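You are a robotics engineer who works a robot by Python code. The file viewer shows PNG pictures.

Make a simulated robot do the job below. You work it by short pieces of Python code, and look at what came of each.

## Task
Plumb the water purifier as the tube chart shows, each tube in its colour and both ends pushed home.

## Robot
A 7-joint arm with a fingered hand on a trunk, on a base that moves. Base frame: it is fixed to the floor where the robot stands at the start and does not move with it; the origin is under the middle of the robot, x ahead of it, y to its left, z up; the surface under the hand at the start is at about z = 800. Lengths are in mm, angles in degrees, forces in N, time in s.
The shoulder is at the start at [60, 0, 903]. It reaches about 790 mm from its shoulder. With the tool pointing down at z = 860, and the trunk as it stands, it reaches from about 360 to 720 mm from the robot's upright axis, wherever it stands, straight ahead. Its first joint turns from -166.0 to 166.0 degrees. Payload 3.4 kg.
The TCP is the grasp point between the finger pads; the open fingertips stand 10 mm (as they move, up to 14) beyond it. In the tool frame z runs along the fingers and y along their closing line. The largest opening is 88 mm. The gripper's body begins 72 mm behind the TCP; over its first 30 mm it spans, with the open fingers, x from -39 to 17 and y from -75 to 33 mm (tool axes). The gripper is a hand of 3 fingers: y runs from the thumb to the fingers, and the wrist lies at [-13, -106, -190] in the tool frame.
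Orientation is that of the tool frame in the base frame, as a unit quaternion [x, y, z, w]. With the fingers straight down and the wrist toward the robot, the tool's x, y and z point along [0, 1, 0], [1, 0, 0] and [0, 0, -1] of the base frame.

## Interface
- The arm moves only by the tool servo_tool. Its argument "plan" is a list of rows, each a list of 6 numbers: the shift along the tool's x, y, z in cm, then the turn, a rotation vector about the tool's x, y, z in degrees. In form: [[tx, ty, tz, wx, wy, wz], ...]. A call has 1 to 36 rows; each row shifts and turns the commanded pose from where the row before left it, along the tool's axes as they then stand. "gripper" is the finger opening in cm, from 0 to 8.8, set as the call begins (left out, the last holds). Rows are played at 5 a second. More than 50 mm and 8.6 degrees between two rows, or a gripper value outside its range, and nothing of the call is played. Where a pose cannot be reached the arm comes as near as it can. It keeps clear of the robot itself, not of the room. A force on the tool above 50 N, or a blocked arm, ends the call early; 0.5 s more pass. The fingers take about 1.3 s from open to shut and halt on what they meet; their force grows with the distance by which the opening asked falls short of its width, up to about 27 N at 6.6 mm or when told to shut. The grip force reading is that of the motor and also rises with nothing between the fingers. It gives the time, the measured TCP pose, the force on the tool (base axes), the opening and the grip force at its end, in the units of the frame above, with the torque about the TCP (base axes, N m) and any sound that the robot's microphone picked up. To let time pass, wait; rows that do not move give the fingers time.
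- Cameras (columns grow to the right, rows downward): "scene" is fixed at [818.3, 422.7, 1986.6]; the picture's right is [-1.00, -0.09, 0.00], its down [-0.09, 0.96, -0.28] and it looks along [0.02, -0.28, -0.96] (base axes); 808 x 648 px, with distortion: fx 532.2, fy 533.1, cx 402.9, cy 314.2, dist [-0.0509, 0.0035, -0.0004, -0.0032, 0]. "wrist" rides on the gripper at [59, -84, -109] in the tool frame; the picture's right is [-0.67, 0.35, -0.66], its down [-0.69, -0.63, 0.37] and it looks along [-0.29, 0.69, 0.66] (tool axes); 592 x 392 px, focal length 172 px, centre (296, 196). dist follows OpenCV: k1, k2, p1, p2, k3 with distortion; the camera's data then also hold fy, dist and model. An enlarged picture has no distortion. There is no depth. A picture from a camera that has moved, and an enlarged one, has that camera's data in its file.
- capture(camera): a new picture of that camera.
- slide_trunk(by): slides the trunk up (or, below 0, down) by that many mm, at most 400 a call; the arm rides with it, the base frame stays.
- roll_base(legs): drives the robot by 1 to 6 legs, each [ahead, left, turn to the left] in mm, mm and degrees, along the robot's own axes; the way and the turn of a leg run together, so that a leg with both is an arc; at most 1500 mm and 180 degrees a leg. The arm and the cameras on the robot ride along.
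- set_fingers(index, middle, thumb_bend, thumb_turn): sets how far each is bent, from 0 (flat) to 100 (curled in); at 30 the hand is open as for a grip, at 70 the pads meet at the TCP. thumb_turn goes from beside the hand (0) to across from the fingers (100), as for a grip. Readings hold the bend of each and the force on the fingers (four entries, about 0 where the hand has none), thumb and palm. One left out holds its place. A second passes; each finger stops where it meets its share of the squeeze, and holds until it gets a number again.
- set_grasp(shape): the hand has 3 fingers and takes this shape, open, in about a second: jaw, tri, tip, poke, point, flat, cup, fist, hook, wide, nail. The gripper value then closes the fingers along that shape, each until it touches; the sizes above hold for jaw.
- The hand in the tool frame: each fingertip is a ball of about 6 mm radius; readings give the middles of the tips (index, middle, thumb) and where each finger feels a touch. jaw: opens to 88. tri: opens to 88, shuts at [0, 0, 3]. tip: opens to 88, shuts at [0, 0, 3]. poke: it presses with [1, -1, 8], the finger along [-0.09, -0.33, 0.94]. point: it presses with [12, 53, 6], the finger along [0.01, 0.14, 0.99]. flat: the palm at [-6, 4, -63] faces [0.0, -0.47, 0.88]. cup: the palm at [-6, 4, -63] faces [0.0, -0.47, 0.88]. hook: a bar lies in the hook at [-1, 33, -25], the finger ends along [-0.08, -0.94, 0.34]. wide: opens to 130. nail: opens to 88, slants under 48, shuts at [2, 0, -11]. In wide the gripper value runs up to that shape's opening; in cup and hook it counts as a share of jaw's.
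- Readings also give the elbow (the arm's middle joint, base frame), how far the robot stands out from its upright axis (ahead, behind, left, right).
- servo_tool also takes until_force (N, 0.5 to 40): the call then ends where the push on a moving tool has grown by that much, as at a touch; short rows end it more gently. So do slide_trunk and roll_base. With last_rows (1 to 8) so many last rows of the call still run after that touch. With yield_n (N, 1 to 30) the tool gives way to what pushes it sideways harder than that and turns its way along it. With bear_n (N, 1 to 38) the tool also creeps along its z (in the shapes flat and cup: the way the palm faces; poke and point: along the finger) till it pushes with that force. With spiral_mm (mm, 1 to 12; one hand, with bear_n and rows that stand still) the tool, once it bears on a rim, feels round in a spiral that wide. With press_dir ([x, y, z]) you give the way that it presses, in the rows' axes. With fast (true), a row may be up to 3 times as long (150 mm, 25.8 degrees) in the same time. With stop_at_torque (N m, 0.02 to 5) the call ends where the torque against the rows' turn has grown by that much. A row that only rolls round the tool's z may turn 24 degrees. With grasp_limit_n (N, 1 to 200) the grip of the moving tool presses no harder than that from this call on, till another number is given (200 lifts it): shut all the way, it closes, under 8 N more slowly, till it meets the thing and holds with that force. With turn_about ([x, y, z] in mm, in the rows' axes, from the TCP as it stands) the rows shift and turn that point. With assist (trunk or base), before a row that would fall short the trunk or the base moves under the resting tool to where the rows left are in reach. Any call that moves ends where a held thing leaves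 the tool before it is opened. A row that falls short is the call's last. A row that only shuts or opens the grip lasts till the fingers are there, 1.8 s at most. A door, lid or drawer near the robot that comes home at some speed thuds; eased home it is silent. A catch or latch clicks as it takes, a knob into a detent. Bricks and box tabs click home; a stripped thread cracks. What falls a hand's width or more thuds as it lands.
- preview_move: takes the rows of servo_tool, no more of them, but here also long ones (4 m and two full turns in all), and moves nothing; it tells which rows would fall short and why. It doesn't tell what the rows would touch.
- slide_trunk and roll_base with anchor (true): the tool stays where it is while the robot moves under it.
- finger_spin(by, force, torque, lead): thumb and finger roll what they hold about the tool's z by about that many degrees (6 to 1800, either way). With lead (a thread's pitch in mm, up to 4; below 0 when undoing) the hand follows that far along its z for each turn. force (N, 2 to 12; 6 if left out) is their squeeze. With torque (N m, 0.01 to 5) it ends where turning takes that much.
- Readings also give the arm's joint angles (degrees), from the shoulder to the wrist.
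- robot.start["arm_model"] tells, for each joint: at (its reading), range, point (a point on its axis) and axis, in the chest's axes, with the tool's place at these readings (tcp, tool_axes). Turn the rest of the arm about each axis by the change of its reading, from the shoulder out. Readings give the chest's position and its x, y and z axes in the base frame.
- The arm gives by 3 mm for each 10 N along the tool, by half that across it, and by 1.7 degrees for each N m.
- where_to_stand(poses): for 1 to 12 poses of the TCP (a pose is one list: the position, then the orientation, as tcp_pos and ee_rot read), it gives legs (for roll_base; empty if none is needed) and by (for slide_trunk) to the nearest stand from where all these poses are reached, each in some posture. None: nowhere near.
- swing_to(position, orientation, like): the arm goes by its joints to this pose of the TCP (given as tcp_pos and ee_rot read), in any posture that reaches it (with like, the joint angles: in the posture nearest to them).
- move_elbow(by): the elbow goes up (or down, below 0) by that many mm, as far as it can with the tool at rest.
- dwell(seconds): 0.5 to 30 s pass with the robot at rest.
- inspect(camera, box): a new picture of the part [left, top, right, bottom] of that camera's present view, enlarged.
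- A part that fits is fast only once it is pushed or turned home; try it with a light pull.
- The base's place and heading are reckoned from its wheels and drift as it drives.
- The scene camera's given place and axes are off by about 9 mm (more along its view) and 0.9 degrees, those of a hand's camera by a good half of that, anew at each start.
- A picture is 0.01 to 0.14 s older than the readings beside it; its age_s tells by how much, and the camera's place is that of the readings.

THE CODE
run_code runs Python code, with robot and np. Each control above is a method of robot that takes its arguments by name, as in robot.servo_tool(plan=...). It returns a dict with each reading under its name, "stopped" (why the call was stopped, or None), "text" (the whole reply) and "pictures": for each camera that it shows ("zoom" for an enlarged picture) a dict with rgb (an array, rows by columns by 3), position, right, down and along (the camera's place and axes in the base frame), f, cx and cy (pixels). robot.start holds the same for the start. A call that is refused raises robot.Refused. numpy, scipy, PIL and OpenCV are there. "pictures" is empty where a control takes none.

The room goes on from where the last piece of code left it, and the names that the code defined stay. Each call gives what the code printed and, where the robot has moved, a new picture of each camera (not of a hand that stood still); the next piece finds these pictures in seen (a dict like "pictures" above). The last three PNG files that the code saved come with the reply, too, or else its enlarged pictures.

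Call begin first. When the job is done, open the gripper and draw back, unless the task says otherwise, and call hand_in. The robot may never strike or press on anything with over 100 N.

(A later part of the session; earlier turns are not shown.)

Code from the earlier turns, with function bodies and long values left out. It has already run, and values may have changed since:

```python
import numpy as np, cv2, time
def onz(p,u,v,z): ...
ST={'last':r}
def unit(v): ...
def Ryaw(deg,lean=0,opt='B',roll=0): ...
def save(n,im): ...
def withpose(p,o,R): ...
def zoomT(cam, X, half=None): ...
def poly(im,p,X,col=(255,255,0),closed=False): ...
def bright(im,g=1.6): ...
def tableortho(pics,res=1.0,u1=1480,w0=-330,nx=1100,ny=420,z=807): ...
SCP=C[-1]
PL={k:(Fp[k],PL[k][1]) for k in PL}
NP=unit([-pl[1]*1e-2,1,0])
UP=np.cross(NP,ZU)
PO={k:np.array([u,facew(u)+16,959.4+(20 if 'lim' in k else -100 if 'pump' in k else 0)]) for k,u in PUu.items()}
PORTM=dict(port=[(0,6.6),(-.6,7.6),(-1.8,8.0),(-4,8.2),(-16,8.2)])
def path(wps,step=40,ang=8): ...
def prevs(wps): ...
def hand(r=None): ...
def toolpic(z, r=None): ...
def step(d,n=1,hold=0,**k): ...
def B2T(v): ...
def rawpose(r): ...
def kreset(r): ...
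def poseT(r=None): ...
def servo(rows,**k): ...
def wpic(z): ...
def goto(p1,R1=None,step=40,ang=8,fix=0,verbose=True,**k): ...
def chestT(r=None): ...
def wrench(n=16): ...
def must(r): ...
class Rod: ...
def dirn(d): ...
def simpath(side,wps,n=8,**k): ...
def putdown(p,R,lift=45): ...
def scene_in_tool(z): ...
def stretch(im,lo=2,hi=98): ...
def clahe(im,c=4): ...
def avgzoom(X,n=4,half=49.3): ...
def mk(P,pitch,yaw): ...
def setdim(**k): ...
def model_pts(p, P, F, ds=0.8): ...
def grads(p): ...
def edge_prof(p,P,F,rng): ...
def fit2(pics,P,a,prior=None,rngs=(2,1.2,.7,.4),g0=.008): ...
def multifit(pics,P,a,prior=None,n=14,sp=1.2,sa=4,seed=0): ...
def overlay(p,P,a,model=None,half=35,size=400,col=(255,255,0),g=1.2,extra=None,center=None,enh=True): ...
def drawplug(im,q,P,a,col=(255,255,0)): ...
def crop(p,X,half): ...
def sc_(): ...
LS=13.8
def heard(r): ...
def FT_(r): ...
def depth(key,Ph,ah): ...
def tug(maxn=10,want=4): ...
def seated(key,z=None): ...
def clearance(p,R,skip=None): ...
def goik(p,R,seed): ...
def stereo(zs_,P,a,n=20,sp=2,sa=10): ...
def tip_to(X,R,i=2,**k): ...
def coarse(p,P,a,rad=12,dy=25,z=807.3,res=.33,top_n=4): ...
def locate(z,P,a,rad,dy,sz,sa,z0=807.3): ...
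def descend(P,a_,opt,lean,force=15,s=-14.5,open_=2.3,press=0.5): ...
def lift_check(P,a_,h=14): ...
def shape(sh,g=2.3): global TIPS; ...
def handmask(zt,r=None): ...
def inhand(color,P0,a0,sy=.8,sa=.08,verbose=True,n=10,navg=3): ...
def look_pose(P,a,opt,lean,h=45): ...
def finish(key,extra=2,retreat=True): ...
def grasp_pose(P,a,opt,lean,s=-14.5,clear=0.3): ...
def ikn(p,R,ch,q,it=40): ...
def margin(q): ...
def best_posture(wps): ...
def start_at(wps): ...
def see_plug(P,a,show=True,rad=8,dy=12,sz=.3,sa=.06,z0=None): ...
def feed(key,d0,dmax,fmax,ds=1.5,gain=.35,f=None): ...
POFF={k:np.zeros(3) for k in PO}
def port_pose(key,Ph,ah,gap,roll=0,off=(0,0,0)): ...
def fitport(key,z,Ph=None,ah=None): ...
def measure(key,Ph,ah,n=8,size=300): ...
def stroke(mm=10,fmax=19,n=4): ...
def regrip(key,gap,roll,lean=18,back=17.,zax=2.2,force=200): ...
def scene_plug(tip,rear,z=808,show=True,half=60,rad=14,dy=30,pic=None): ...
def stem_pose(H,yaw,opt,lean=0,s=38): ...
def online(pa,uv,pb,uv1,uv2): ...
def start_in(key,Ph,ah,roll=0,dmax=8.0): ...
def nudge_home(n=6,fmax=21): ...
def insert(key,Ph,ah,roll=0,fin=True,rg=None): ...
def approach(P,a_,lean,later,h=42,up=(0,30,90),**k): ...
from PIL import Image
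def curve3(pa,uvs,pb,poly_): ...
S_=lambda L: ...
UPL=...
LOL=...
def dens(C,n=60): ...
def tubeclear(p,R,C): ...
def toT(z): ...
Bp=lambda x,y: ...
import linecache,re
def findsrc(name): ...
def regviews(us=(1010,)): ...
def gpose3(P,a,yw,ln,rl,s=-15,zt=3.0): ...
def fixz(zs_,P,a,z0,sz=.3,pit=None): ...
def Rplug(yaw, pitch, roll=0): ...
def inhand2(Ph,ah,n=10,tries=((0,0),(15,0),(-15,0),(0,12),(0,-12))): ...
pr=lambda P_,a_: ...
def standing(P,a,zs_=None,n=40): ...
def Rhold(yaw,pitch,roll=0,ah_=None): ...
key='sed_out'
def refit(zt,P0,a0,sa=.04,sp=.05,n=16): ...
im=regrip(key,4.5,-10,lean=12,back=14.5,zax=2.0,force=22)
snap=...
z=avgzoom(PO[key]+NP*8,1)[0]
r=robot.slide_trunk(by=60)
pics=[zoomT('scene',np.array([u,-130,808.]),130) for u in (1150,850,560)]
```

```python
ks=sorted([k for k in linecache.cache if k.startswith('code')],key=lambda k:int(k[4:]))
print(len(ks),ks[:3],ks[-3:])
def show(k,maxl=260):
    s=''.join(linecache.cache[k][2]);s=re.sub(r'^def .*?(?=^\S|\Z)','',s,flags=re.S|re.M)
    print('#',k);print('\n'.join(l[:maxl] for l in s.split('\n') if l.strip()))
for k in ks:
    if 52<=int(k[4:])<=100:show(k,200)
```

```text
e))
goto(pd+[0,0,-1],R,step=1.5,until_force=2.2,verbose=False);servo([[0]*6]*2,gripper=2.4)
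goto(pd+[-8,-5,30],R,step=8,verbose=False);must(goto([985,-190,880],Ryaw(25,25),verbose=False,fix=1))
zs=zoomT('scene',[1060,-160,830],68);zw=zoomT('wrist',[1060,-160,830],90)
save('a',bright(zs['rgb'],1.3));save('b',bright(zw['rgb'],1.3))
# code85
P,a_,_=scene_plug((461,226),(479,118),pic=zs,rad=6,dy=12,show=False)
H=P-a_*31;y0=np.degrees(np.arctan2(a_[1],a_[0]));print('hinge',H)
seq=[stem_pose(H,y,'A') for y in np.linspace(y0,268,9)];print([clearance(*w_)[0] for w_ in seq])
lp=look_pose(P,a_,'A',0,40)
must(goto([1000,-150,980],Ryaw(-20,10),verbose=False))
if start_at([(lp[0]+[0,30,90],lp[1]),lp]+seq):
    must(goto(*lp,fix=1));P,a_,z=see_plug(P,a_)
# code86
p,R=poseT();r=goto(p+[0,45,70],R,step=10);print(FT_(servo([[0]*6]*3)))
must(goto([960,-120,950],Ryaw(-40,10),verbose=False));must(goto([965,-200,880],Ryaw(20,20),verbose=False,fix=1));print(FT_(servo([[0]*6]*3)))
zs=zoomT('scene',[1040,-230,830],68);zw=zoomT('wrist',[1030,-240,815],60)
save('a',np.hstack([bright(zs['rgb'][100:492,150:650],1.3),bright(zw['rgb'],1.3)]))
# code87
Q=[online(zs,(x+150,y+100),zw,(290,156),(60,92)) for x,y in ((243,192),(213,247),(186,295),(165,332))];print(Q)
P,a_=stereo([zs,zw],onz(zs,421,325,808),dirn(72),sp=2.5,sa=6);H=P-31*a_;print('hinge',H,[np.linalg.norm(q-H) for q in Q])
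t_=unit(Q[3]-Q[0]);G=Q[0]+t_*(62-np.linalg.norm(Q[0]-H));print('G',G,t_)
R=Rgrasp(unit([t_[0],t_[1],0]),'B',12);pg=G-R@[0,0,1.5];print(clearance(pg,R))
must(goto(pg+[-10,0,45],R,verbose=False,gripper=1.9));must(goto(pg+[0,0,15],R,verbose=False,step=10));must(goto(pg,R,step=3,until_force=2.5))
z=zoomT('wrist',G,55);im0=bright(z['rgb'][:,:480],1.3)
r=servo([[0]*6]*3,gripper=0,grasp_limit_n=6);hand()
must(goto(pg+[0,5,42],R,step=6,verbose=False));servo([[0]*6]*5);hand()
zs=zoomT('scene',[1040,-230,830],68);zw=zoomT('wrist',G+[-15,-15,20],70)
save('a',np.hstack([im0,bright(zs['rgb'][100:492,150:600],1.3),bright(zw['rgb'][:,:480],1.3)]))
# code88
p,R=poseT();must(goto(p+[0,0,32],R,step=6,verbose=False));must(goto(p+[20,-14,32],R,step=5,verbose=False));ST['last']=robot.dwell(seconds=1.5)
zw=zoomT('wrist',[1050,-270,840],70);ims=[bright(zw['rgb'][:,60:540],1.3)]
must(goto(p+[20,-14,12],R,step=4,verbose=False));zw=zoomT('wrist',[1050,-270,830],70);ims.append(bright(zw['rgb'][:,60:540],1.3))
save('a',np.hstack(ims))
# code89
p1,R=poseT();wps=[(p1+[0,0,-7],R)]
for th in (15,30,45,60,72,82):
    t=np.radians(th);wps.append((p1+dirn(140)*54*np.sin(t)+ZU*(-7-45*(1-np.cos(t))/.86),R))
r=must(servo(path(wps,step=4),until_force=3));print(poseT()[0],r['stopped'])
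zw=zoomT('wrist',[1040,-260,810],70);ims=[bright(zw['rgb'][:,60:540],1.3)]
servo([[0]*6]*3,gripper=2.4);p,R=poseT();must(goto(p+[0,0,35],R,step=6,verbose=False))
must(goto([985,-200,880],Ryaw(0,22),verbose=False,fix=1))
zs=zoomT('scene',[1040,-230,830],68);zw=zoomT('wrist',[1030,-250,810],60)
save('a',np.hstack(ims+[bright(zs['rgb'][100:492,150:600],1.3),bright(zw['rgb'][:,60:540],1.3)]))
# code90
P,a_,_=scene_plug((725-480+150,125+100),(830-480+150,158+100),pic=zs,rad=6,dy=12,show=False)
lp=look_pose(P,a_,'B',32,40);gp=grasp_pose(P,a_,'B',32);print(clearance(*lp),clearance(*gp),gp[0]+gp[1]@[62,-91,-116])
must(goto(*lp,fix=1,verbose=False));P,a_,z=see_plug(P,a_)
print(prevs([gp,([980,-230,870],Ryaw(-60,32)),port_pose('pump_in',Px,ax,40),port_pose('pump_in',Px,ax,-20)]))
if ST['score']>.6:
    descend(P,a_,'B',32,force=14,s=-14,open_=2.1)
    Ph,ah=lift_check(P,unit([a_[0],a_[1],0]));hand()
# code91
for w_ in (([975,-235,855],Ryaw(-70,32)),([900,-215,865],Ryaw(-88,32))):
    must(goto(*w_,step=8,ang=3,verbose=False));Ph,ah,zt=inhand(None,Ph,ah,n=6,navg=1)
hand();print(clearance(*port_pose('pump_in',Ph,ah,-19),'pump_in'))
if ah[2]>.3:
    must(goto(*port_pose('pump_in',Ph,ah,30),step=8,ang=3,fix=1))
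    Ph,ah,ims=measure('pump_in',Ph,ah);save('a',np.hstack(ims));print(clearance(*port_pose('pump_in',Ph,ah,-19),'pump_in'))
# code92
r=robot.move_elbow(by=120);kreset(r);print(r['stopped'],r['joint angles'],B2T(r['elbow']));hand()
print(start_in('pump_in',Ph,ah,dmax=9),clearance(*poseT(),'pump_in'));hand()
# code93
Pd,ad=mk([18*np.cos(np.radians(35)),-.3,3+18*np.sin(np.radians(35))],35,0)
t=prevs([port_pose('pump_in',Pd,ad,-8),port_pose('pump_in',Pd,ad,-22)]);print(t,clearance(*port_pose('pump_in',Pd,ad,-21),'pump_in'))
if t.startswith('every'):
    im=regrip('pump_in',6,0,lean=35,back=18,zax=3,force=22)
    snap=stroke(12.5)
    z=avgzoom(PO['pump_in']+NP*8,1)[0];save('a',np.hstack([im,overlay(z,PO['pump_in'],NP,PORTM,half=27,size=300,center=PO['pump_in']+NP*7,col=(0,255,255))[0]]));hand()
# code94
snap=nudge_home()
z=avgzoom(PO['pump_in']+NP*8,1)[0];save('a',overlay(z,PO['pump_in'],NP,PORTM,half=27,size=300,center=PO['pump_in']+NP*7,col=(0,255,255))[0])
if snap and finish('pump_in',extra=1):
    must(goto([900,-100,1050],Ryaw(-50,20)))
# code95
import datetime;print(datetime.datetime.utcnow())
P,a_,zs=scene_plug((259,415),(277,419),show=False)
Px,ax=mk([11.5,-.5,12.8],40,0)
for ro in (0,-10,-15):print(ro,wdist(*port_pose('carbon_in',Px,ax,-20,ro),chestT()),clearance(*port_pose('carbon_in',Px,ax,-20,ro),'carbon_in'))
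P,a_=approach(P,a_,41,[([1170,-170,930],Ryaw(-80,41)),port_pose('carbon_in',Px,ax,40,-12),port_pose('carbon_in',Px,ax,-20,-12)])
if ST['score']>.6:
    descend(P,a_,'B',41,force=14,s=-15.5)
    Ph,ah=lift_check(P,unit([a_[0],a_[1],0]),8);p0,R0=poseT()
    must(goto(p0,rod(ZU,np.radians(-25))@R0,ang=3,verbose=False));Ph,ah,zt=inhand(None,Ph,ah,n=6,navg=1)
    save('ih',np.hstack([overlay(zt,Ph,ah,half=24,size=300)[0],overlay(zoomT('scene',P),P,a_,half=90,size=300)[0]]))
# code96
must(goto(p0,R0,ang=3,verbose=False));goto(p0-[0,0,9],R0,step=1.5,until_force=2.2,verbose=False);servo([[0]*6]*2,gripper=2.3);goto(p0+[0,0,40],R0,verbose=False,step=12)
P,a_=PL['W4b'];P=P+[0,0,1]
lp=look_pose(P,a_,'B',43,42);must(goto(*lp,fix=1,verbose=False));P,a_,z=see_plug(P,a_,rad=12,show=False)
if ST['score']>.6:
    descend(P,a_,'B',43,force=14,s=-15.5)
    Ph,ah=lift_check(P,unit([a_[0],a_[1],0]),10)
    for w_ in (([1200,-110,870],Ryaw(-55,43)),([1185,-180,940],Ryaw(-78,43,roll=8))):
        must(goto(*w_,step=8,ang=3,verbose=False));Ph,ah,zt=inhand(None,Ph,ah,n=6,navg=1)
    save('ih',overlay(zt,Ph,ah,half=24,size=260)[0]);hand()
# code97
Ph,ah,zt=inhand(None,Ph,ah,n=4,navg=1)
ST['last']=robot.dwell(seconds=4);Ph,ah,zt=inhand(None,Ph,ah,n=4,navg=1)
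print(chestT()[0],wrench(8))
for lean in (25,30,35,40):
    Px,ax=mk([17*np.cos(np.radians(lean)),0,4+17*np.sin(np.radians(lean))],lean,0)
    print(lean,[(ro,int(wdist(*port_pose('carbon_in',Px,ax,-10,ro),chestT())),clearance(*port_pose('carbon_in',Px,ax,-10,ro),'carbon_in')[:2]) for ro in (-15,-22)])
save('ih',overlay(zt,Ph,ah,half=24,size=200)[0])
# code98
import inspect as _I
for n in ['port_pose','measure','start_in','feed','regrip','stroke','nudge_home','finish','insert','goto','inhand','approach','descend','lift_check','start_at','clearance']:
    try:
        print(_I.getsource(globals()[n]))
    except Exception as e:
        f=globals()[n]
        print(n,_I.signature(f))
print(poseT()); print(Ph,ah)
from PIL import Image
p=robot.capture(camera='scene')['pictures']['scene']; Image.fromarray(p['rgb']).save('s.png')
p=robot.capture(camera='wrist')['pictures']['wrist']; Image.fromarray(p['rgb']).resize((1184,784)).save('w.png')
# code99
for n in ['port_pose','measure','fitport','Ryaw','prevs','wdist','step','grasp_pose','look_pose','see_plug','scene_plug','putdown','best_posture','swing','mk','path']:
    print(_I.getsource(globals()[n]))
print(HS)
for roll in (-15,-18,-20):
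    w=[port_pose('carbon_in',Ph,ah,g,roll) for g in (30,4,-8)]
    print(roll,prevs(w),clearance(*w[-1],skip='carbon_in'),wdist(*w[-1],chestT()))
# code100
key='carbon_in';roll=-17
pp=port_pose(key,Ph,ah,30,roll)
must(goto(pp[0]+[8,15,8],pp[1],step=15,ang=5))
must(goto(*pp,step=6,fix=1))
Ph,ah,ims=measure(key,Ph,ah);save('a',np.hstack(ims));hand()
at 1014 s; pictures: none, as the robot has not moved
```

```python
import time
def rodmake(side,EI,wp,leg=175,mu=.8):
    rd=Rod(side,EI=EI,leg=leg,wp=wp,mu=mu);rd.wall=lambda X:np.where(X[:,2]>940,-315,-335.);return rd
# T2 standing: stiff plug prescribed, swivel pinned at carbon_in; find EI for which moment about the stiff tip vanishes / shape fits
obs=np.vstack([LOL,UPL[::-1]])
P0,a0=np.array([1163.3,-300.5,807.5]),unit([np.cos(np.radians(-73)),np.sin(np.radians(-73)),-np.tan(np.radians(19))])
for EI in (400,800,1500,3000):
  for side,rl in ((1,90),(1,-90)):
    rd=rodmake(side,EI,.025);rd.wall=None;rd.end=(PO['carbon_in']+NP*31,)
    rd.end=[PO['carbon_in']+NP*31]
    t0=time.time();X=rd.step(P0,a0,rl,it=600)
    D=dens(X[1:-2],200);e=[np.linalg.norm(D-o,axis=1).min() for o in obs]
    print(EI,rl,'err',np.round(e),'bend',X[10].round(),'M',rd.M.round(1),round(time.time()-t0,1))
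```

```text
400 90 err [ 3.  2. 15. 16. 33. 52. 39. 25. 12.  2.] bend [1107.  -89.  883.] M [ 0.1 -0.1 -1.7] 0.1
400 -90 err [ 3. 15. 21.  5. 28. 54. 50. 33. 16.  1.] bend [1113. -105.  868.] M [-0.1  0.1 -2.3] 0.1
800 90 err [ 3.  3.  8. 12. 39. 57. 42. 26. 12.  2.] bend [1101.  -89.  889.] M [ 0.  -0.1 -1.5] 0.1
800 -90 err [ 3. 15. 28. 14. 33. 57. 50. 32. 16.  1.] bend [1107. -104.  882.] M [-0.1  0.1 -4.7] 0.1
1500 90 err [ 3.  4.  7. 12. 39. 59. 43. 26. 12.  2.] bend [1100.  -89.  891.] M [ 0.  -0.1 -1.2] 0.0
1500 -90 err [ 3. 15. 31. 17. 34. 58. 50. 32. 16.  1.] bend [1105. -104.  888.] M [-0.1  0.2 -9.1] 0.1
3000 90 err [ 3.  5.  7. 13. 39. 60. 44. 26. 12.  2.] bend [1099.  -89.  893.] M [ 0.1 -0.1 -0.6] 0.0
3000 -90 err [ 3. 15. 32. 19. 35. 58. 50. 32. 16.  1.] bend [1105. -104.  891.] M [ -0.2   0.3 -18.4] 0.0
at 1014 s; pictures: none, as the robot has not moved
```

```python
def simdraw(side,EI,tg,mu=.7,key='feed'):
    rd=rodmake(side,EI,.025,mu=mu);P0=PO[key]
    for i in range(8):X=rd.step(P0,-NP)
    X0=X[-3].copy();tg=np.array(tg,float)
    for t in np.linspace(0,1,9)[1:]:
        rd.end=[X0*(1-t)+tg*t+[0,0,25*np.sin(np.pi*t)]];X=rd.step(P0,-NP)
    for i in range(3):X=rd.step(P0,-NP)
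    rd.end=None
    for i in range(14):X=rd.step(P0,-NP)
    return X0,X
for EI in (400,900):
  for side in (1,-1):
    out=[]
    for tg in ((860,-170,807),(800,-120,807),(900,-80,807),(850,-20,807)):
        X0,X=simdraw(side,EI,tg);out.append((X[-3].round()[:2].tolist(),X[10].round().tolist()))
    print(EI,side,'free',X0.round(),out)
```

```text
400 1 free [ 864. -295.  806.] [([837.0, -192.0], [1039.0, -147.0, 817.0]), ([803.0, -126.0], [1012.0, -137.0, 815.0]), ([892.0, -84.0], [1073.0, -185.0, 819.0]), ([849.0, -35.0], [1026.0, -145.0, 815.0])]
400 -1 free [ 911. -304.  807.] [([858.0, -180.0], [1043.0, -154.0, 827.0]), ([853.0, -236.0], [1021.0, -143.0, 821.0]), ([893.0, -105.0], [1060.0, -174.0, 831.0]), ([861.0, -148.0], [1046.0, -160.0, 827.0])]
900 1 free [ 889. -287.  811.] [([837.0, -186.0], [1031.0, -118.0, 842.0]), ([819.0, -147.0], [1026.0, -129.0, 829.0]), ([848.0, -97.0], [1049.0, -147.0, 826.0]), ([845.0, -91.0], [1045.0, -147.0, 824.0])]
900 -1 free [1048. -290.  811.] [([899.0, -249.0], [1019.0, -104.0, 869.0]), ([899.0, -250.0], [1018.0, -104.0, 869.0]), ([895.0, -240.0], [1024.0, -105.0, 872.0]), ([896.0, -242.0], [1022.0, -104.0, 871.0])]
at 1014 s; pictures: none, as the robot has not moved
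```

```python
shape('jaw',2.3)
P,a=PL['W3b'];print(P,a);P=P+[0,0,1]
Px,ax=mk([12.5,-.8,5],12,0)
later=[(np.array([770,0,865.]),Rhold(215,15,0,ax)),(np.array([860,-90,935.]),Rhold(248,22,0,ax)),(np.array([950,-205,975.]),Rhold(266,10,0,ax)),port_pose('feed',Px,ax,25,-5),port_pose('feed',Px,ax,-20,-5)]
must(goto([1000,-20,1040],Ryaw(-70,15),step=40,verbose=False))
P,a=approach(P,a,12,later,up=(0,-20,110))
```

```text
[700.61  28.57 807.  ] [-1.   -0.06 -0.  ]
clear (52.2, 'table', 6) [(10.2, 'table', 6), (10.6, 'table', 1)] cam [683. -71. 932.] wrist [773. -84. 988.]
posture [ 18.  14.   6. 125. 159. -80.  -1.] margin 5 err 0.0 end [ -1.  50.  33.  72. 121. -80. -39.]
swing [744.33  10.77 964.34] None [15.9, 13.8, 3.8, 124.7, 159.7, -80.2, -0.9] elb [ 850.  128. 1349.]
every row is in reach
plug [699.06  27.88 808.82] yaw -179.0 pitch -2.5 score 0.89/134 moved [-1.55 -0.69  0.82]
at 1025 s; pictures: scene, wrist, look.png
```

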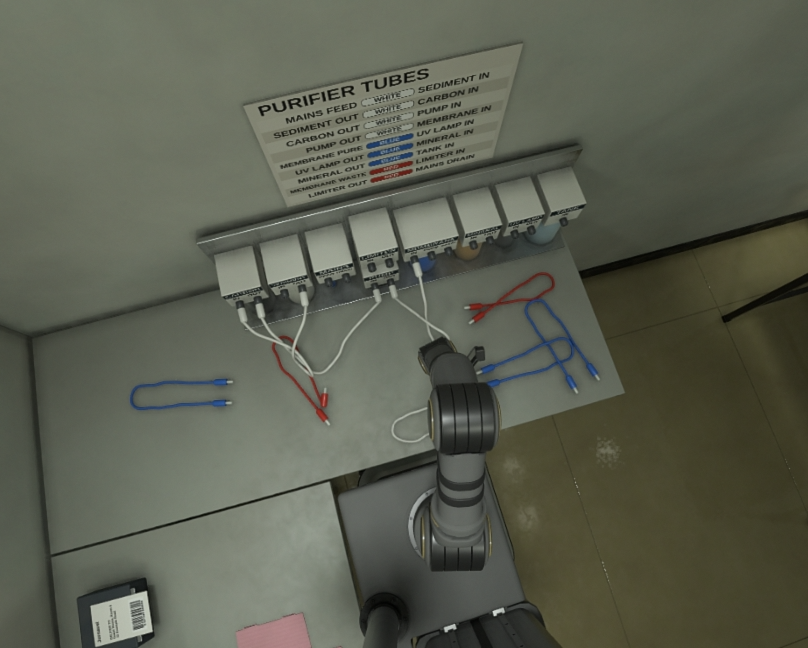

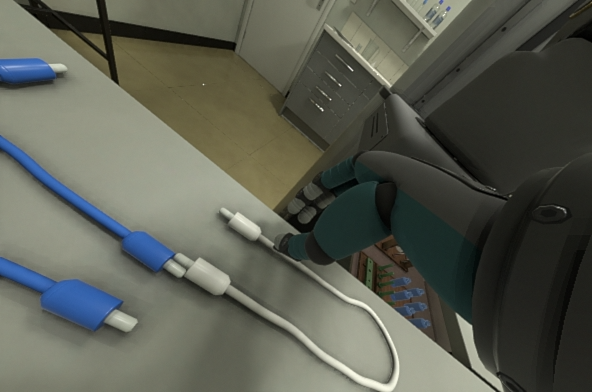

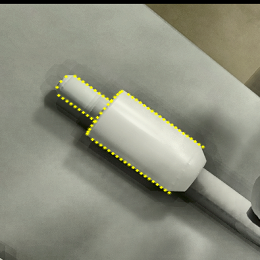

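```python
descend(P,a,'B',11,force=15,s=-14.5)
Ph,ah=lift_check(P,unit([a[0],a[1],0]),12)
must(goto([745,10,835],Rhold(222,3),step=8,ang=4,verbose=False))
Ph,ah,zt=inhand(None,Ph,ah,n=6,navg=1);hand()
p,R=poseT();zs=zoomT('scene',p+[40,0,0],50);zw=zoomT('wrist',p-R@ah*40,90)
save('ih',np.hstack([cv2.resize(bright(zs['rgb'],1.3),(490,392)),bright(zw['rgb'],1.2)]))
```

```text
down at [ 0.09 -0.12  0.96] [0.1, 1.0, 0.0, 0.0, 0.1, 0.1] [None, [-13.5, 16.0, 10.2], None]
w 11.3 ff 14.9 [9.4, 4.2, 0.0, 0.0, 13.9, 0.1] tips [[5.0, 9.0, 2.2], [-10.2, 11.6, 3.4], [-0.5, -12.0, 2.0]] touch [[5.6, 6.3, 3.6], [-10.5, 7.0, 1.4], [0.1, -8.6, 3.3]] F [ 0.19 -1.46  0.6 ] stop None []
inhand P [12.33 -2.1   7.06] pitch 13.0 yaw -2.3 tip [25.77 -2.66 10.15] y0 -1.0 score 0.78/111
inhand P [12.14 -2.03  7.29] pitch 12.1 yaw -3.0 tip [25.61 -2.74 10.18] y0 -1.2 score 0.81/110
w 10.0 ff 14.6 [10.1, 3.8, 0.1, 0.1, 13.6, 0.0] tips [[4.3, 9.2, 2.9], [-9.9, 10.1, 3.0], [-0.5, -12.0, 2.0]] touch [[4.1, 6.5, 4.1], [-9.7, 6.3, 1.6], [0.2, -9.5, 2.8]] F [0.05 0.41 0.1 ] stop None []
at 1034 s; pictures: scene, wrist, ih.png
```

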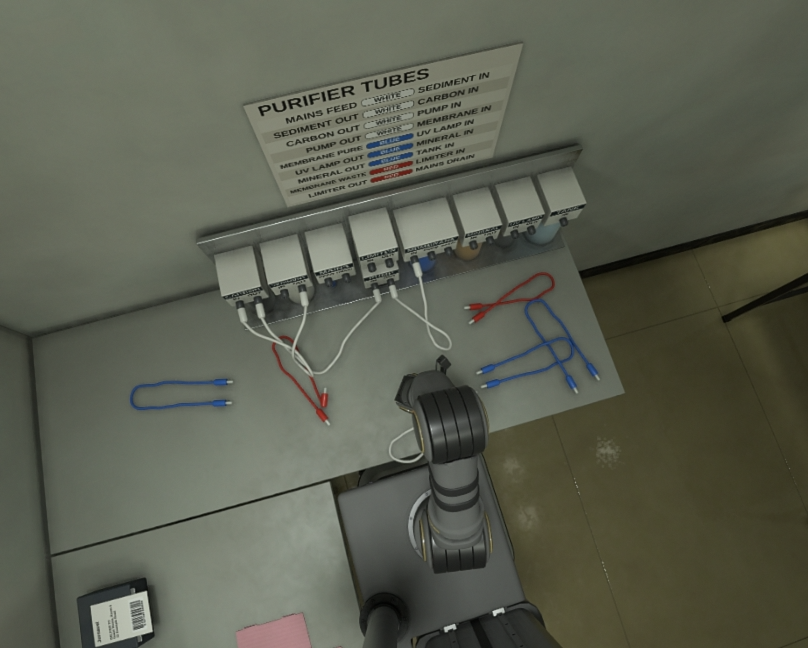

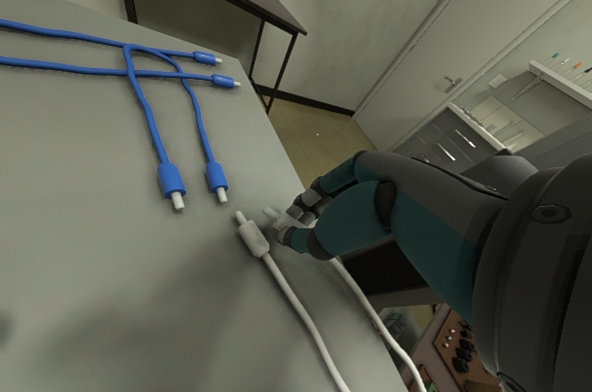

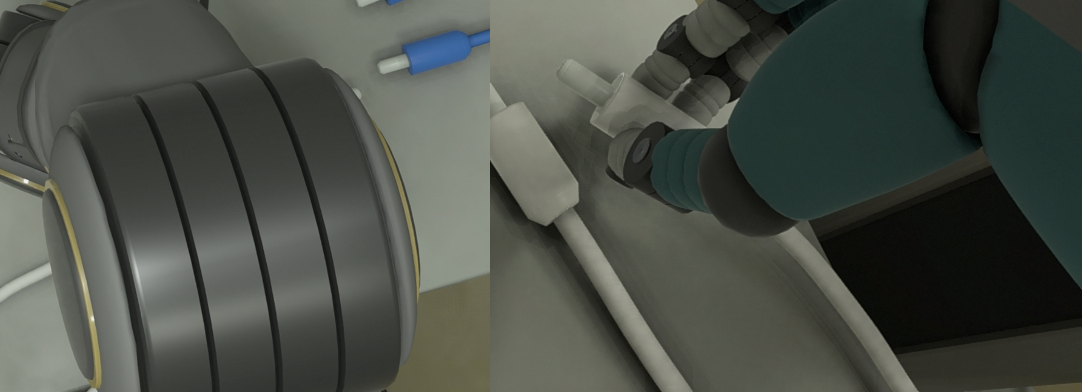

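```python
key='feed';roll=-5
w=[(np.array([820,-55,875.]),Rhold(236,14)),(np.array([905,-135,935.]),Rhold(252,22)),(np.array([955,-205,972.]),Rhold(265,10,-3)),port_pose(key,Ph,ah,22,roll)]
print(prevs(w))
r=must(servo(path(w,20,5)));must(goto(*w[-1],verbose=False))
Ph,ah,ims=measure(key,Ph,ah);save('a',np.hstack(ims));hand()
```

```text
every row is in reach
inhand P [12.15 -2.    7.36] pitch 8.8 yaw -3.1 tip [25.77 -2.75  9.47] y0 -1.0 score 0.83/110
port [-0.56 -0.8   0.39] (45, 51) | tip-port u 0.2 gap 22.9 z 1.1 axis off u -0.1 z 3.6 deg
w 10.0 ff 15.0 [9.9, 3.8, 0.0, 0.0, 13.4, 0.0] tips [[4.3, 9.2, 2.9], [-9.6, 11.3, 3.1], [-0.5, -12.0, 2.0]] touch [[4.1, 5.9, 4.3], [-10.1, 7.5, 3.2], [-0.1, -9.2, 3.6]] F [0.54 0.01 0.  ] stop None []
at 1043 s; pictures: scene, wrist, a.png
```

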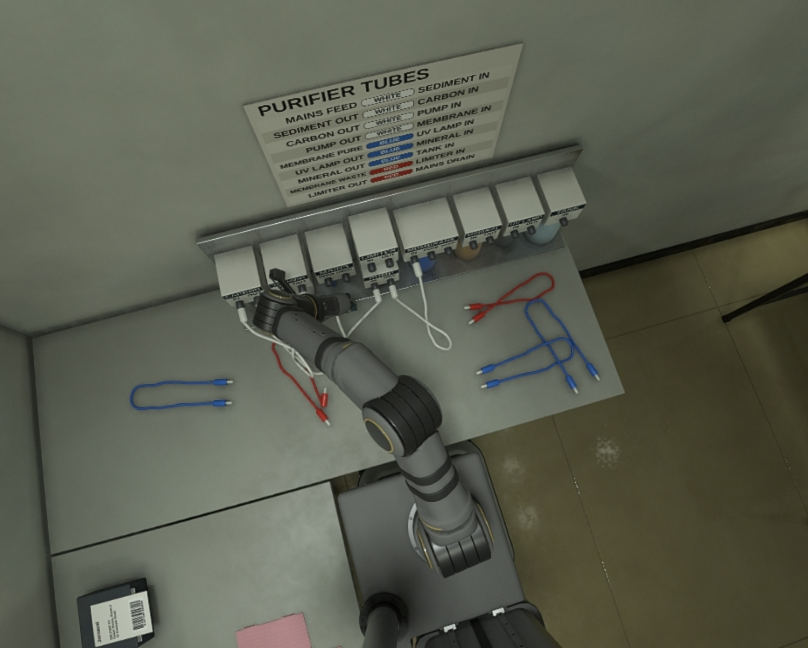

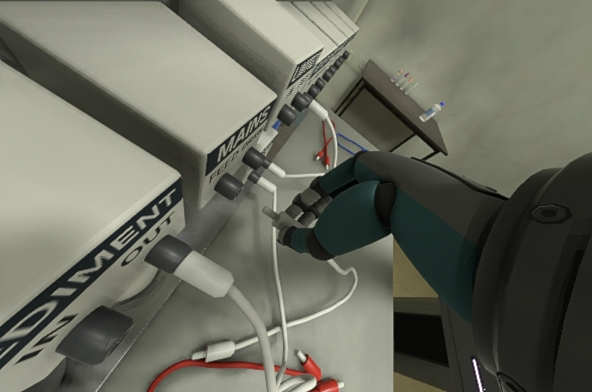

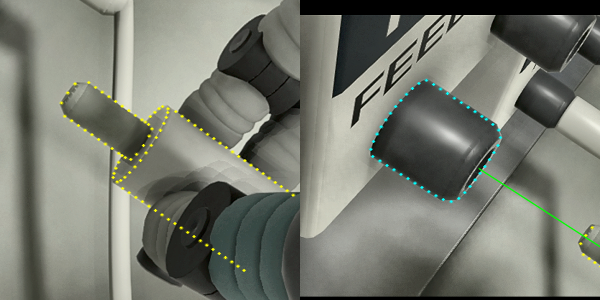

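```python
c=wpic(robot.capture(camera='wrist')['pictures']['wrist'])
for q in ((194,357),(207,353),(232,346),(283,321),(330,302),(353,283)):print(q,onz(c,*q,807).round(),onz(c,*q,830).round())
z=robot.inspect(camera='wrist',box=[160,240,390,392])['pictures']['zoom'];Image.fromarray(bright(z['rgb'],1.2)).resize((1184,784)).save('w1.png')
```

```text
(194, 357) [1084. -253.  807.] [1080. -256.  830.]
(207, 353) [1078. -242.  807.] [1074. -246.  830.]
(232, 346) [1064. -218.  807.] [1062. -224.  830.]
(283, 321) [1019. -165.  807.] [1021. -175.  830.]
(330, 302) [966. -93. 807.] [ 972. -110.  830.]
(353, 283) [915. -50. 807.] [926. -71. 830.]
at 1046 s; pictures: w1.png
```

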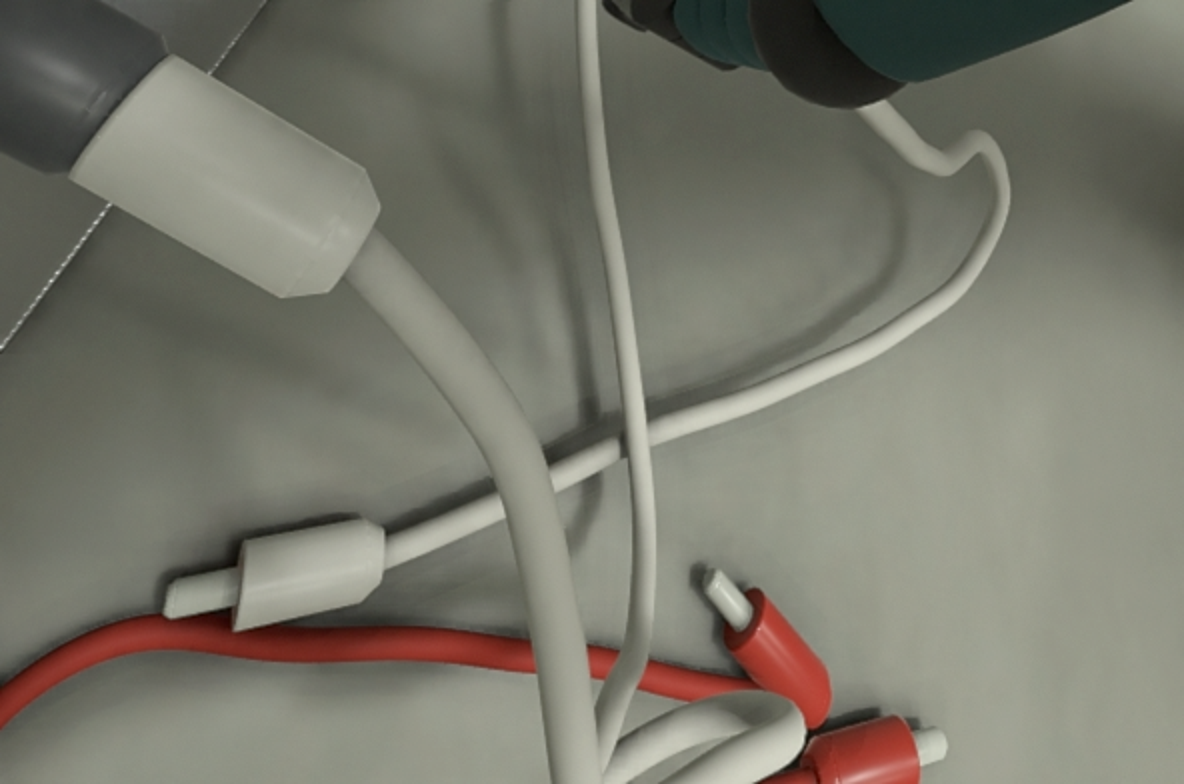

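```python
must(goto([950,-240,990],Rhold(268,6,-5),step=15,ang=4,verbose=False))
ims=[]
for u in (880,810):
    must(goto([u,-235,1003],Rhold(270,6,-5),step=15,ang=4,verbose=False));servo([[0]*6]*3)
    zs=zoomT('scene',[960,-170,830],90);ims.append(tableortho([zs],u1=1180,nx=480,w0=-320,ny=340,res=.8))
save('a',np.hstack(ims));Ph,ah,zt=inhand(None,Ph,ah,n=6,navg=1)
```

```text
inhand P [13.11 -1.52  7.4 ] pitch 0.9 yaw -2.5 tip [26.89 -2.13  7.63] y0 -1.3 score 0.78/114
at 1057 s; pictures: scene, wrist, a.png
```

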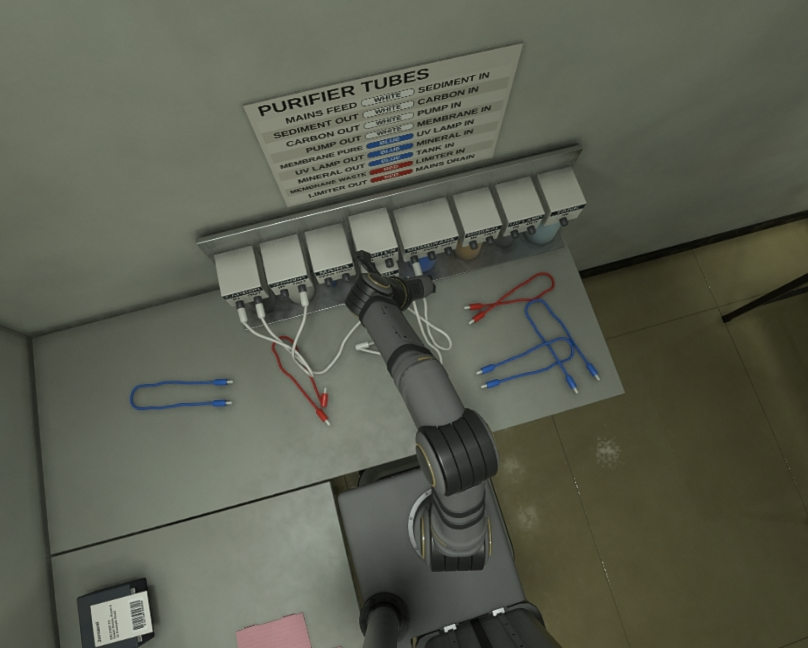

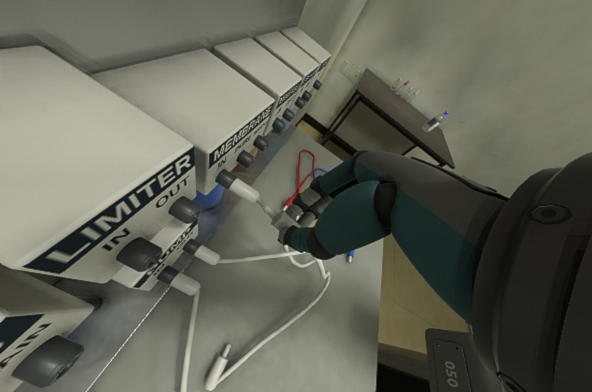

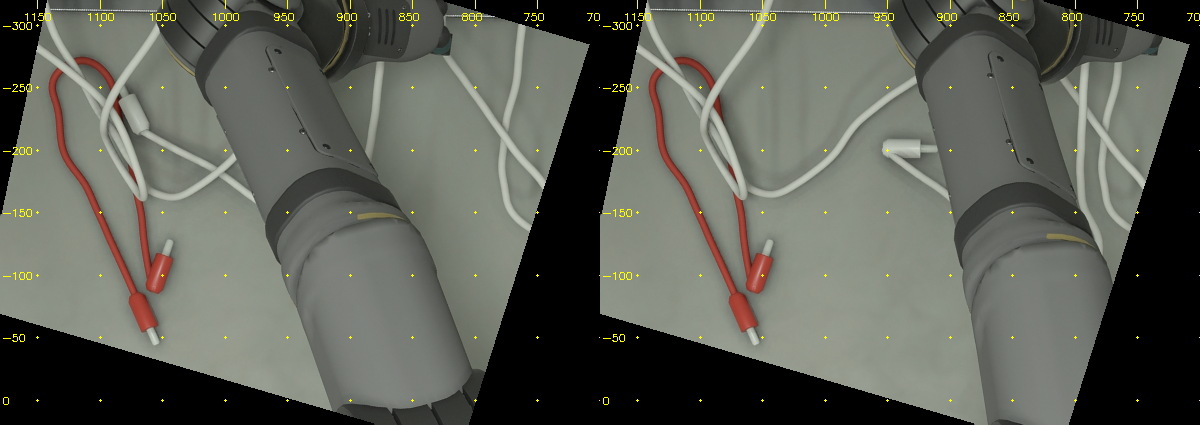

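```python
key='lim_out';roll=0
pp=port_pose(key,Ph,ah,7,roll);print(clearance(*port_pose(key,Ph,ah,-10,roll),skip=key))
must(goto(pp[0]+NP*12+[0,0,4],pp[1],step=15,ang=4,verbose=False));must(goto(*pp,step=6,verbose=False,fix=1))
def measure2(key,Ph,ah,size=400):
    p,R=poseT();z,c=avgzoom(p+R@(Ph+ah*10),2);zt=handmask(toolpic(dict(z)))
    Ph,ah=refit(zt,Ph,ah,sa=.06,sp=.09,n=10)
    Pp,q=fitport(key,z,Ph,ah);p,R=poseT();err=p+R@(Ph+LS*ah)-Pp
    print('port',Pp-PO[key],q,'| tip-port u %.1f gap %.1f z %.1f'%(err@UP,err@NP,err[2]),'axis',R@ah)
    return Ph,ah,overlay(z,Pp,NP,PORTM,half=30,size=size,col=(0,255,255),center=Pp+NP*9,extra=lambda im,q:(poly(im,q,[Pp,Pp+NP*30],(0,255,0)),drawplug(im,q,p+R@Ph,R@ah)))[0]
Ph,ah,im=measure2(key,Ph,ah);save('a',im);hand()
```

```text
[(14.9, 'lim_in', 6), (17.1, 'block815', 4), (19.5, 'block684', 2)]
goto [ 807.77 -233.59 1004.32] err [-26.81  22.84  13.74] 14.5 deg stop stopped in row 1: the held thing left the tool; the commanded pose is now the measured one F [-0.82  0.1   0.8 ] q [15.0, 21.2, 22.1, 104.0, 130.0, -59.4, -48.3] elb [ 852.   98. 1337.]
Traceback (most recent call last):
  File "code159", line 3, in <module>
    must(goto(pp[0]+NP*12+[0,0,4],pp[1],step=15,ang=4,verbose=False));must(goto(*pp,step=6,verbose=False,fix=1))
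    ~~~~^^^^^^^^^^^^^^^^^^^^^^^^^^^^^^^^^^^^^^^^^^^^^^^^^^^^^^^^^^^^^
  File "code40", line 8, in must
    if r['stopped'] and 'as was asked' not in r['stopped']:raise RuntimeError(r['stopped'])
                                                           ^^^^^^^^^^^^^^^^^^^^^^^^^^^^^^^^
RuntimeError: stopped in row 1: the held thing left the tool; the commanded pose is now the measured one
at 1060 s; pictures: scene, wrist
```

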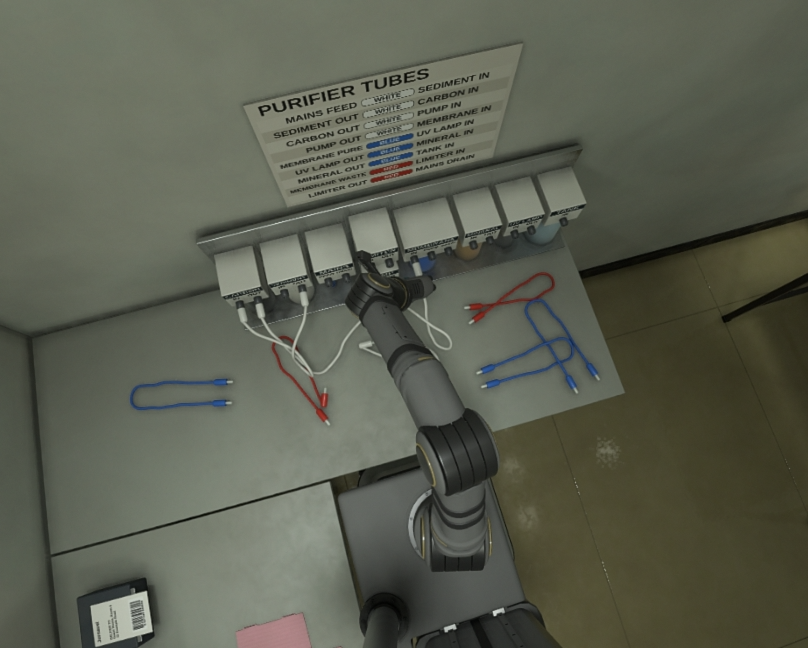

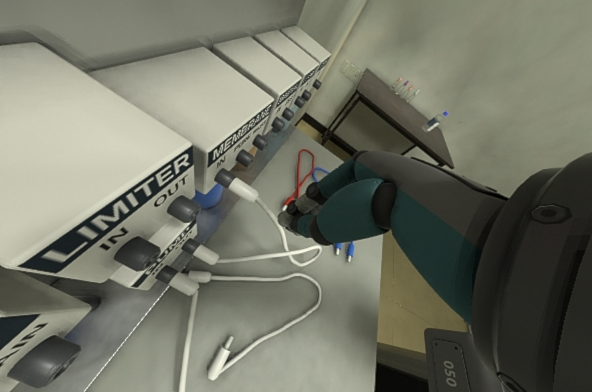

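```python
must(goto([830,-150,1030],Ryaw(-80,15),step=30,verbose=False,gripper=2.3))
must(goto([900,-130,950],Ryaw(-20,20),step=30,verbose=False))
W1=zoomT('wrist',np.array([870,-230,815.]),110);Image.fromarray(bright(W1['rgb'],1.2)).resize((1184,784)).save('w1.png')
must(goto([1100,-20,1020],Ryaw(-40,20),step=40,verbose=False))
ZS=zoomT('scene',[900,-190,820],80);save('a',tableortho([ZS],u1=1120,nx=420,w0=-330,ny=320,res=.5))
```

```text
at 1066 s; pictures: scene, wrist, w1.png, a.png
```

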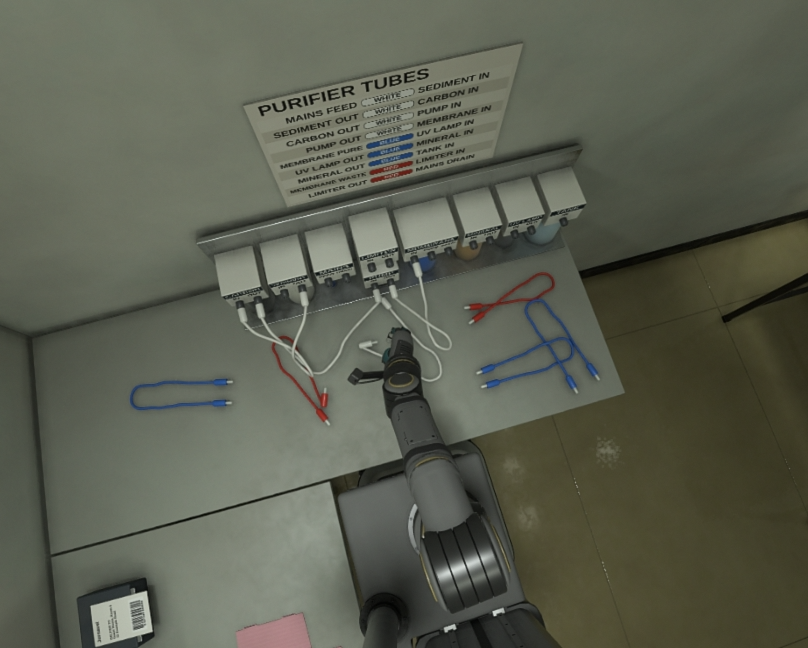

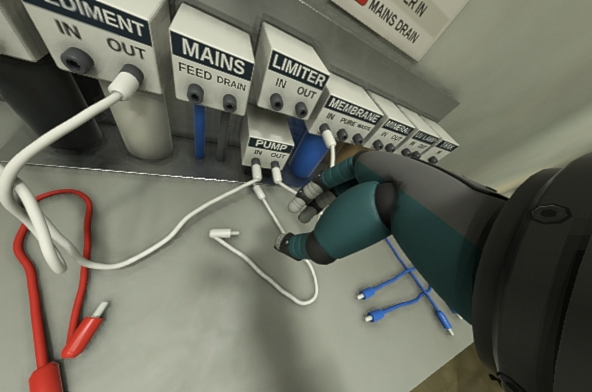

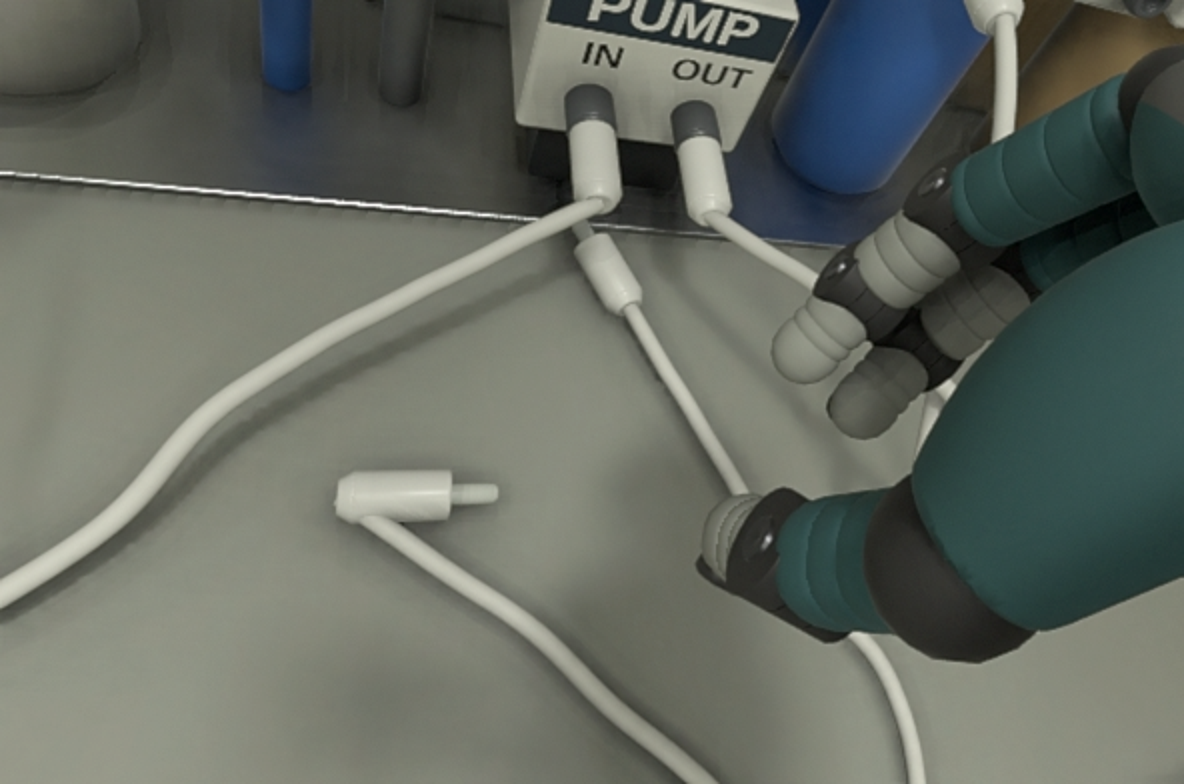

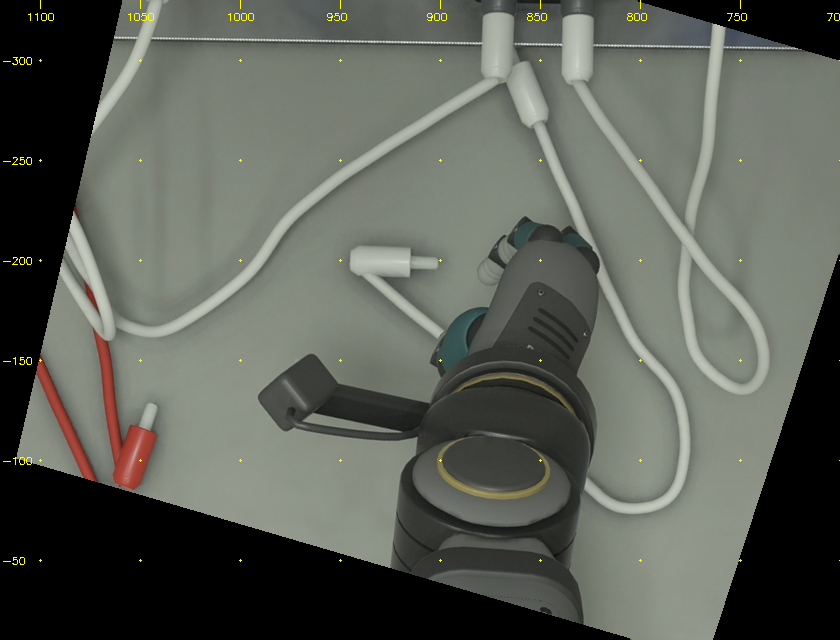

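```python
print(poseT(),rawpose(ST['last'])[0]);print(ST['last']['text'])
```

```text
(array([ 885.81, -137.65,  973.54]), array([[ 0.76, -0.6 ,  0.26],
       [-0.57, -0.8 , -0.18],
       [ 0.32, -0.02, -0.95]])) [ 885.81 -137.65  973.54]
time: 1065.9
tcp_pos: [876.4, 193.2, 973.0]
ee_rot: [0.977, -0.137, 0.16, 0.014]
force: [0.2, 0.1, 0.3]
wrist_torque: [-0.01, 0.01, 0.01]
gripper_width: 22.6
finger_force: 0.1
shape: jaw
bend: [60.0, 59.0, 60.0, 100.0]
finger forces: [0.1, 0.0, 0.1, 0.0, 0.1, 0.0]
fingertips: [[5.3, 17.2, 2.8], [-8.6, 17.7, 3.5], [0.1, -18.1, 1.7]]
joint angles: [18.1, -6.9, 22.2, 146.5, 100.2, -9.4, -55.2]
elbow: [746.6, 518.6, 1367.9]
out of reach, approached as far as the arm can: row 1 (row 1: joint 4 at its end (1 is at the shoulder); short by 31.0 mm and 1.0 degrees)
joints allow a turn about the tool's z of: [310.0, 0.0]
trunk travel left (down, up): [-578.0, 12.0]
robot x, y, heading: [712.5, 577.3, -68.8]
stands out: [450.0, 272.0, 274.0, 274.0]
chest position: [712.7, 576.2, 1104.7]
chest axes: [[0.3644, -0.9313, 0.0006], [0.9313, 0.3644, -0.0006], [0.0004, 0.0008, 1.0]]
at 1066 s; pictures: none, as the robot has not moved
```

```python
def must(r):
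    if r['stopped'] and 'as was asked' not in r['stopped']:raise RuntimeError(r['stopped'])
    m=[l for l in r['text'].split('\n') if l.startswith('out of reach')]
    if m:raise RuntimeError(m[0])
    return r
Rh=Ryaw(-118,0)
w=[(np.array([815,-108,900.]),Rh),(np.array([815,-108,812.]),Rh),(np.array([845,22,812.]),Rh),(np.array([845,15,870.]),Rh)]
if start_at(w):
    servo([[0]*6]*2,gripper=0.3,grasp_limit_n=5)
    must(goto(w[1][0]+[0,0,10],Rh,step=20,verbose=False));r=goto(w[1][0]-[0,0,4],Rh,step=1.5,until_force=2,verbose=False);print(poseT()[0],r.get('touch'))
    step([0,0,.8]);p=poseT()[0]
    r=must(goto([845,22,p[2]],Rh,step=10,verbose=False));print(FT_(r))
    must(goto([843,14,p[2]+4],Rh,verbose=False));must(goto([843,5,880],Rh,verbose=False,step=20))
    must(goto([1000,-40,960],Ryaw(-100,0),verbose=False))
    ZS=zoomT('scene',[900,-130,820],90)
save('a',np.zeros((8,8,3),'u1'))
```

```text
posture [-25.  30. -21. 115. -23.  60. 139.] margin 29 err 0.0 end [-64.  27. -47. 142.  -8.  46. 141.]
swing [ 815.32 -108.66  899.64] None [-25.8, 30.3, -21.6, 114.9, -22.4, 60.3, 138.6] elb [ 930.   71. 1315.]
every row is in reach
[ 814.5  -107.91  810.63] [[8.5, 8.6, 9.8], None, [2.5, -11.0, 10.0]]
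[-1.18 -1.48  4.6 ]
at 1084 s; pictures: scene, wrist, a.png
```

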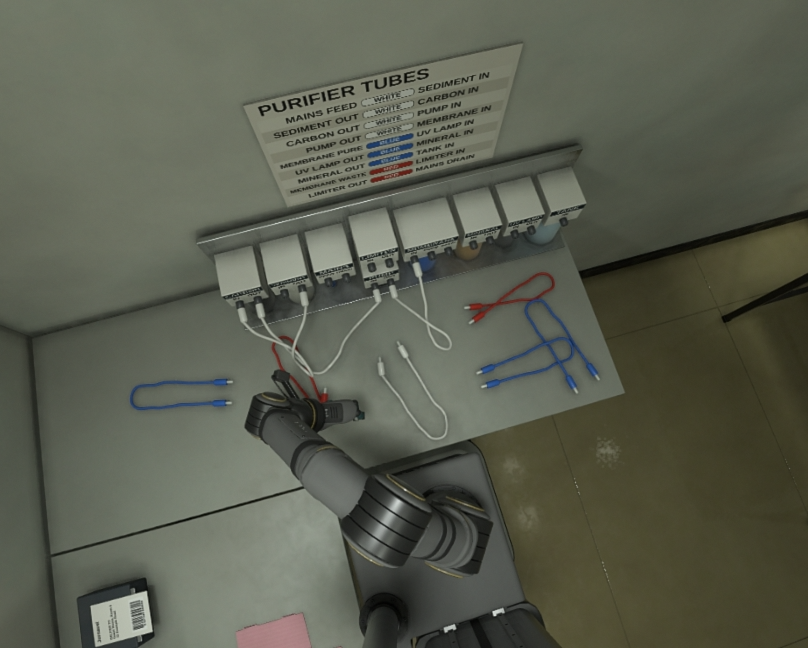

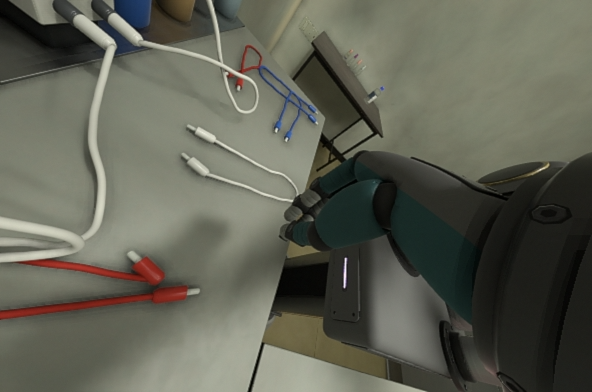

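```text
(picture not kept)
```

```python
def descend2(P,a_,lean,force=15,s=-15.5,open_=2.3,press=3.5):
    gp=grasp_pose(P,a_,'B',lean,s)
    must(goto(gp[0]+[0,0,22],gp[1],verbose=False,gripper=open_));must(goto(gp[0]+[0,0,3],gp[1],verbose=False,step=6,until_force=4))
    for i in range(7):
        r=step([0,0,-1.2],1,1);f=FT_(r)
        if f[2]>press:break
    print('down at',poseT()[0]-gp[0],f,r['finger forces'],r.get('touch'))
    r=servo([[0]*6]*3,gripper=0,grasp_limit_n=force);hand()
def depth(Ph,ah):
    I,M,T=map(np.array,ST['last']['fingertips'])
    return [round(float(Ph[2]+(q[0]-Ph[0])*ah[2]/ah[0]-q[2]),1) for q in (I,M,T)]
P,a,_=scene_plug((397,341),(407,359),pic=withpose(toT(seen['scene']),*SCP),show=False)
Px,ax=mk([13.5,-.8,3.3],3,0)
servo([[0]*6],gripper=2.3)
later=[(np.array([850,-200,900.]),Rhold(-80,15,0,ax)),port_pose('lim_out',Px,ax,25,0),port_pose('lim_out',Px,ax,-10,0)]
P,a=approach(P,a,4,later,up=(0,10,70))
```

```text
scene plug [ 852.92 -172.21  807.9 ] yaw -77 score 0.69
clear (52.3, 'table', 6) [(10.3, 'table', 6), (10.9, 'table', 1)] cam [ 954. -191.  928.] wrist [ 953. -109.  996.]
posture [-82.  43. -73. 132.   4.  31.  90.] margin 51 err 0.0 end [-42.  54. -56.  77.   5.  64.  92.]
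swing [ 843.98 -122.71  923.14] None [-81.9, 43.7, -73.6, 131.2, 4.8, 31.6, 89.4] elb [1051.  164. 1286.]
every row is in reach
plug [ 852.66 -172.06  808.76] yaw -78.1 pitch -2.8 score 0.87/134 moved [-0.26  0.16  0.86]
at 1089 s; pictures: scene, wrist, look.png
```

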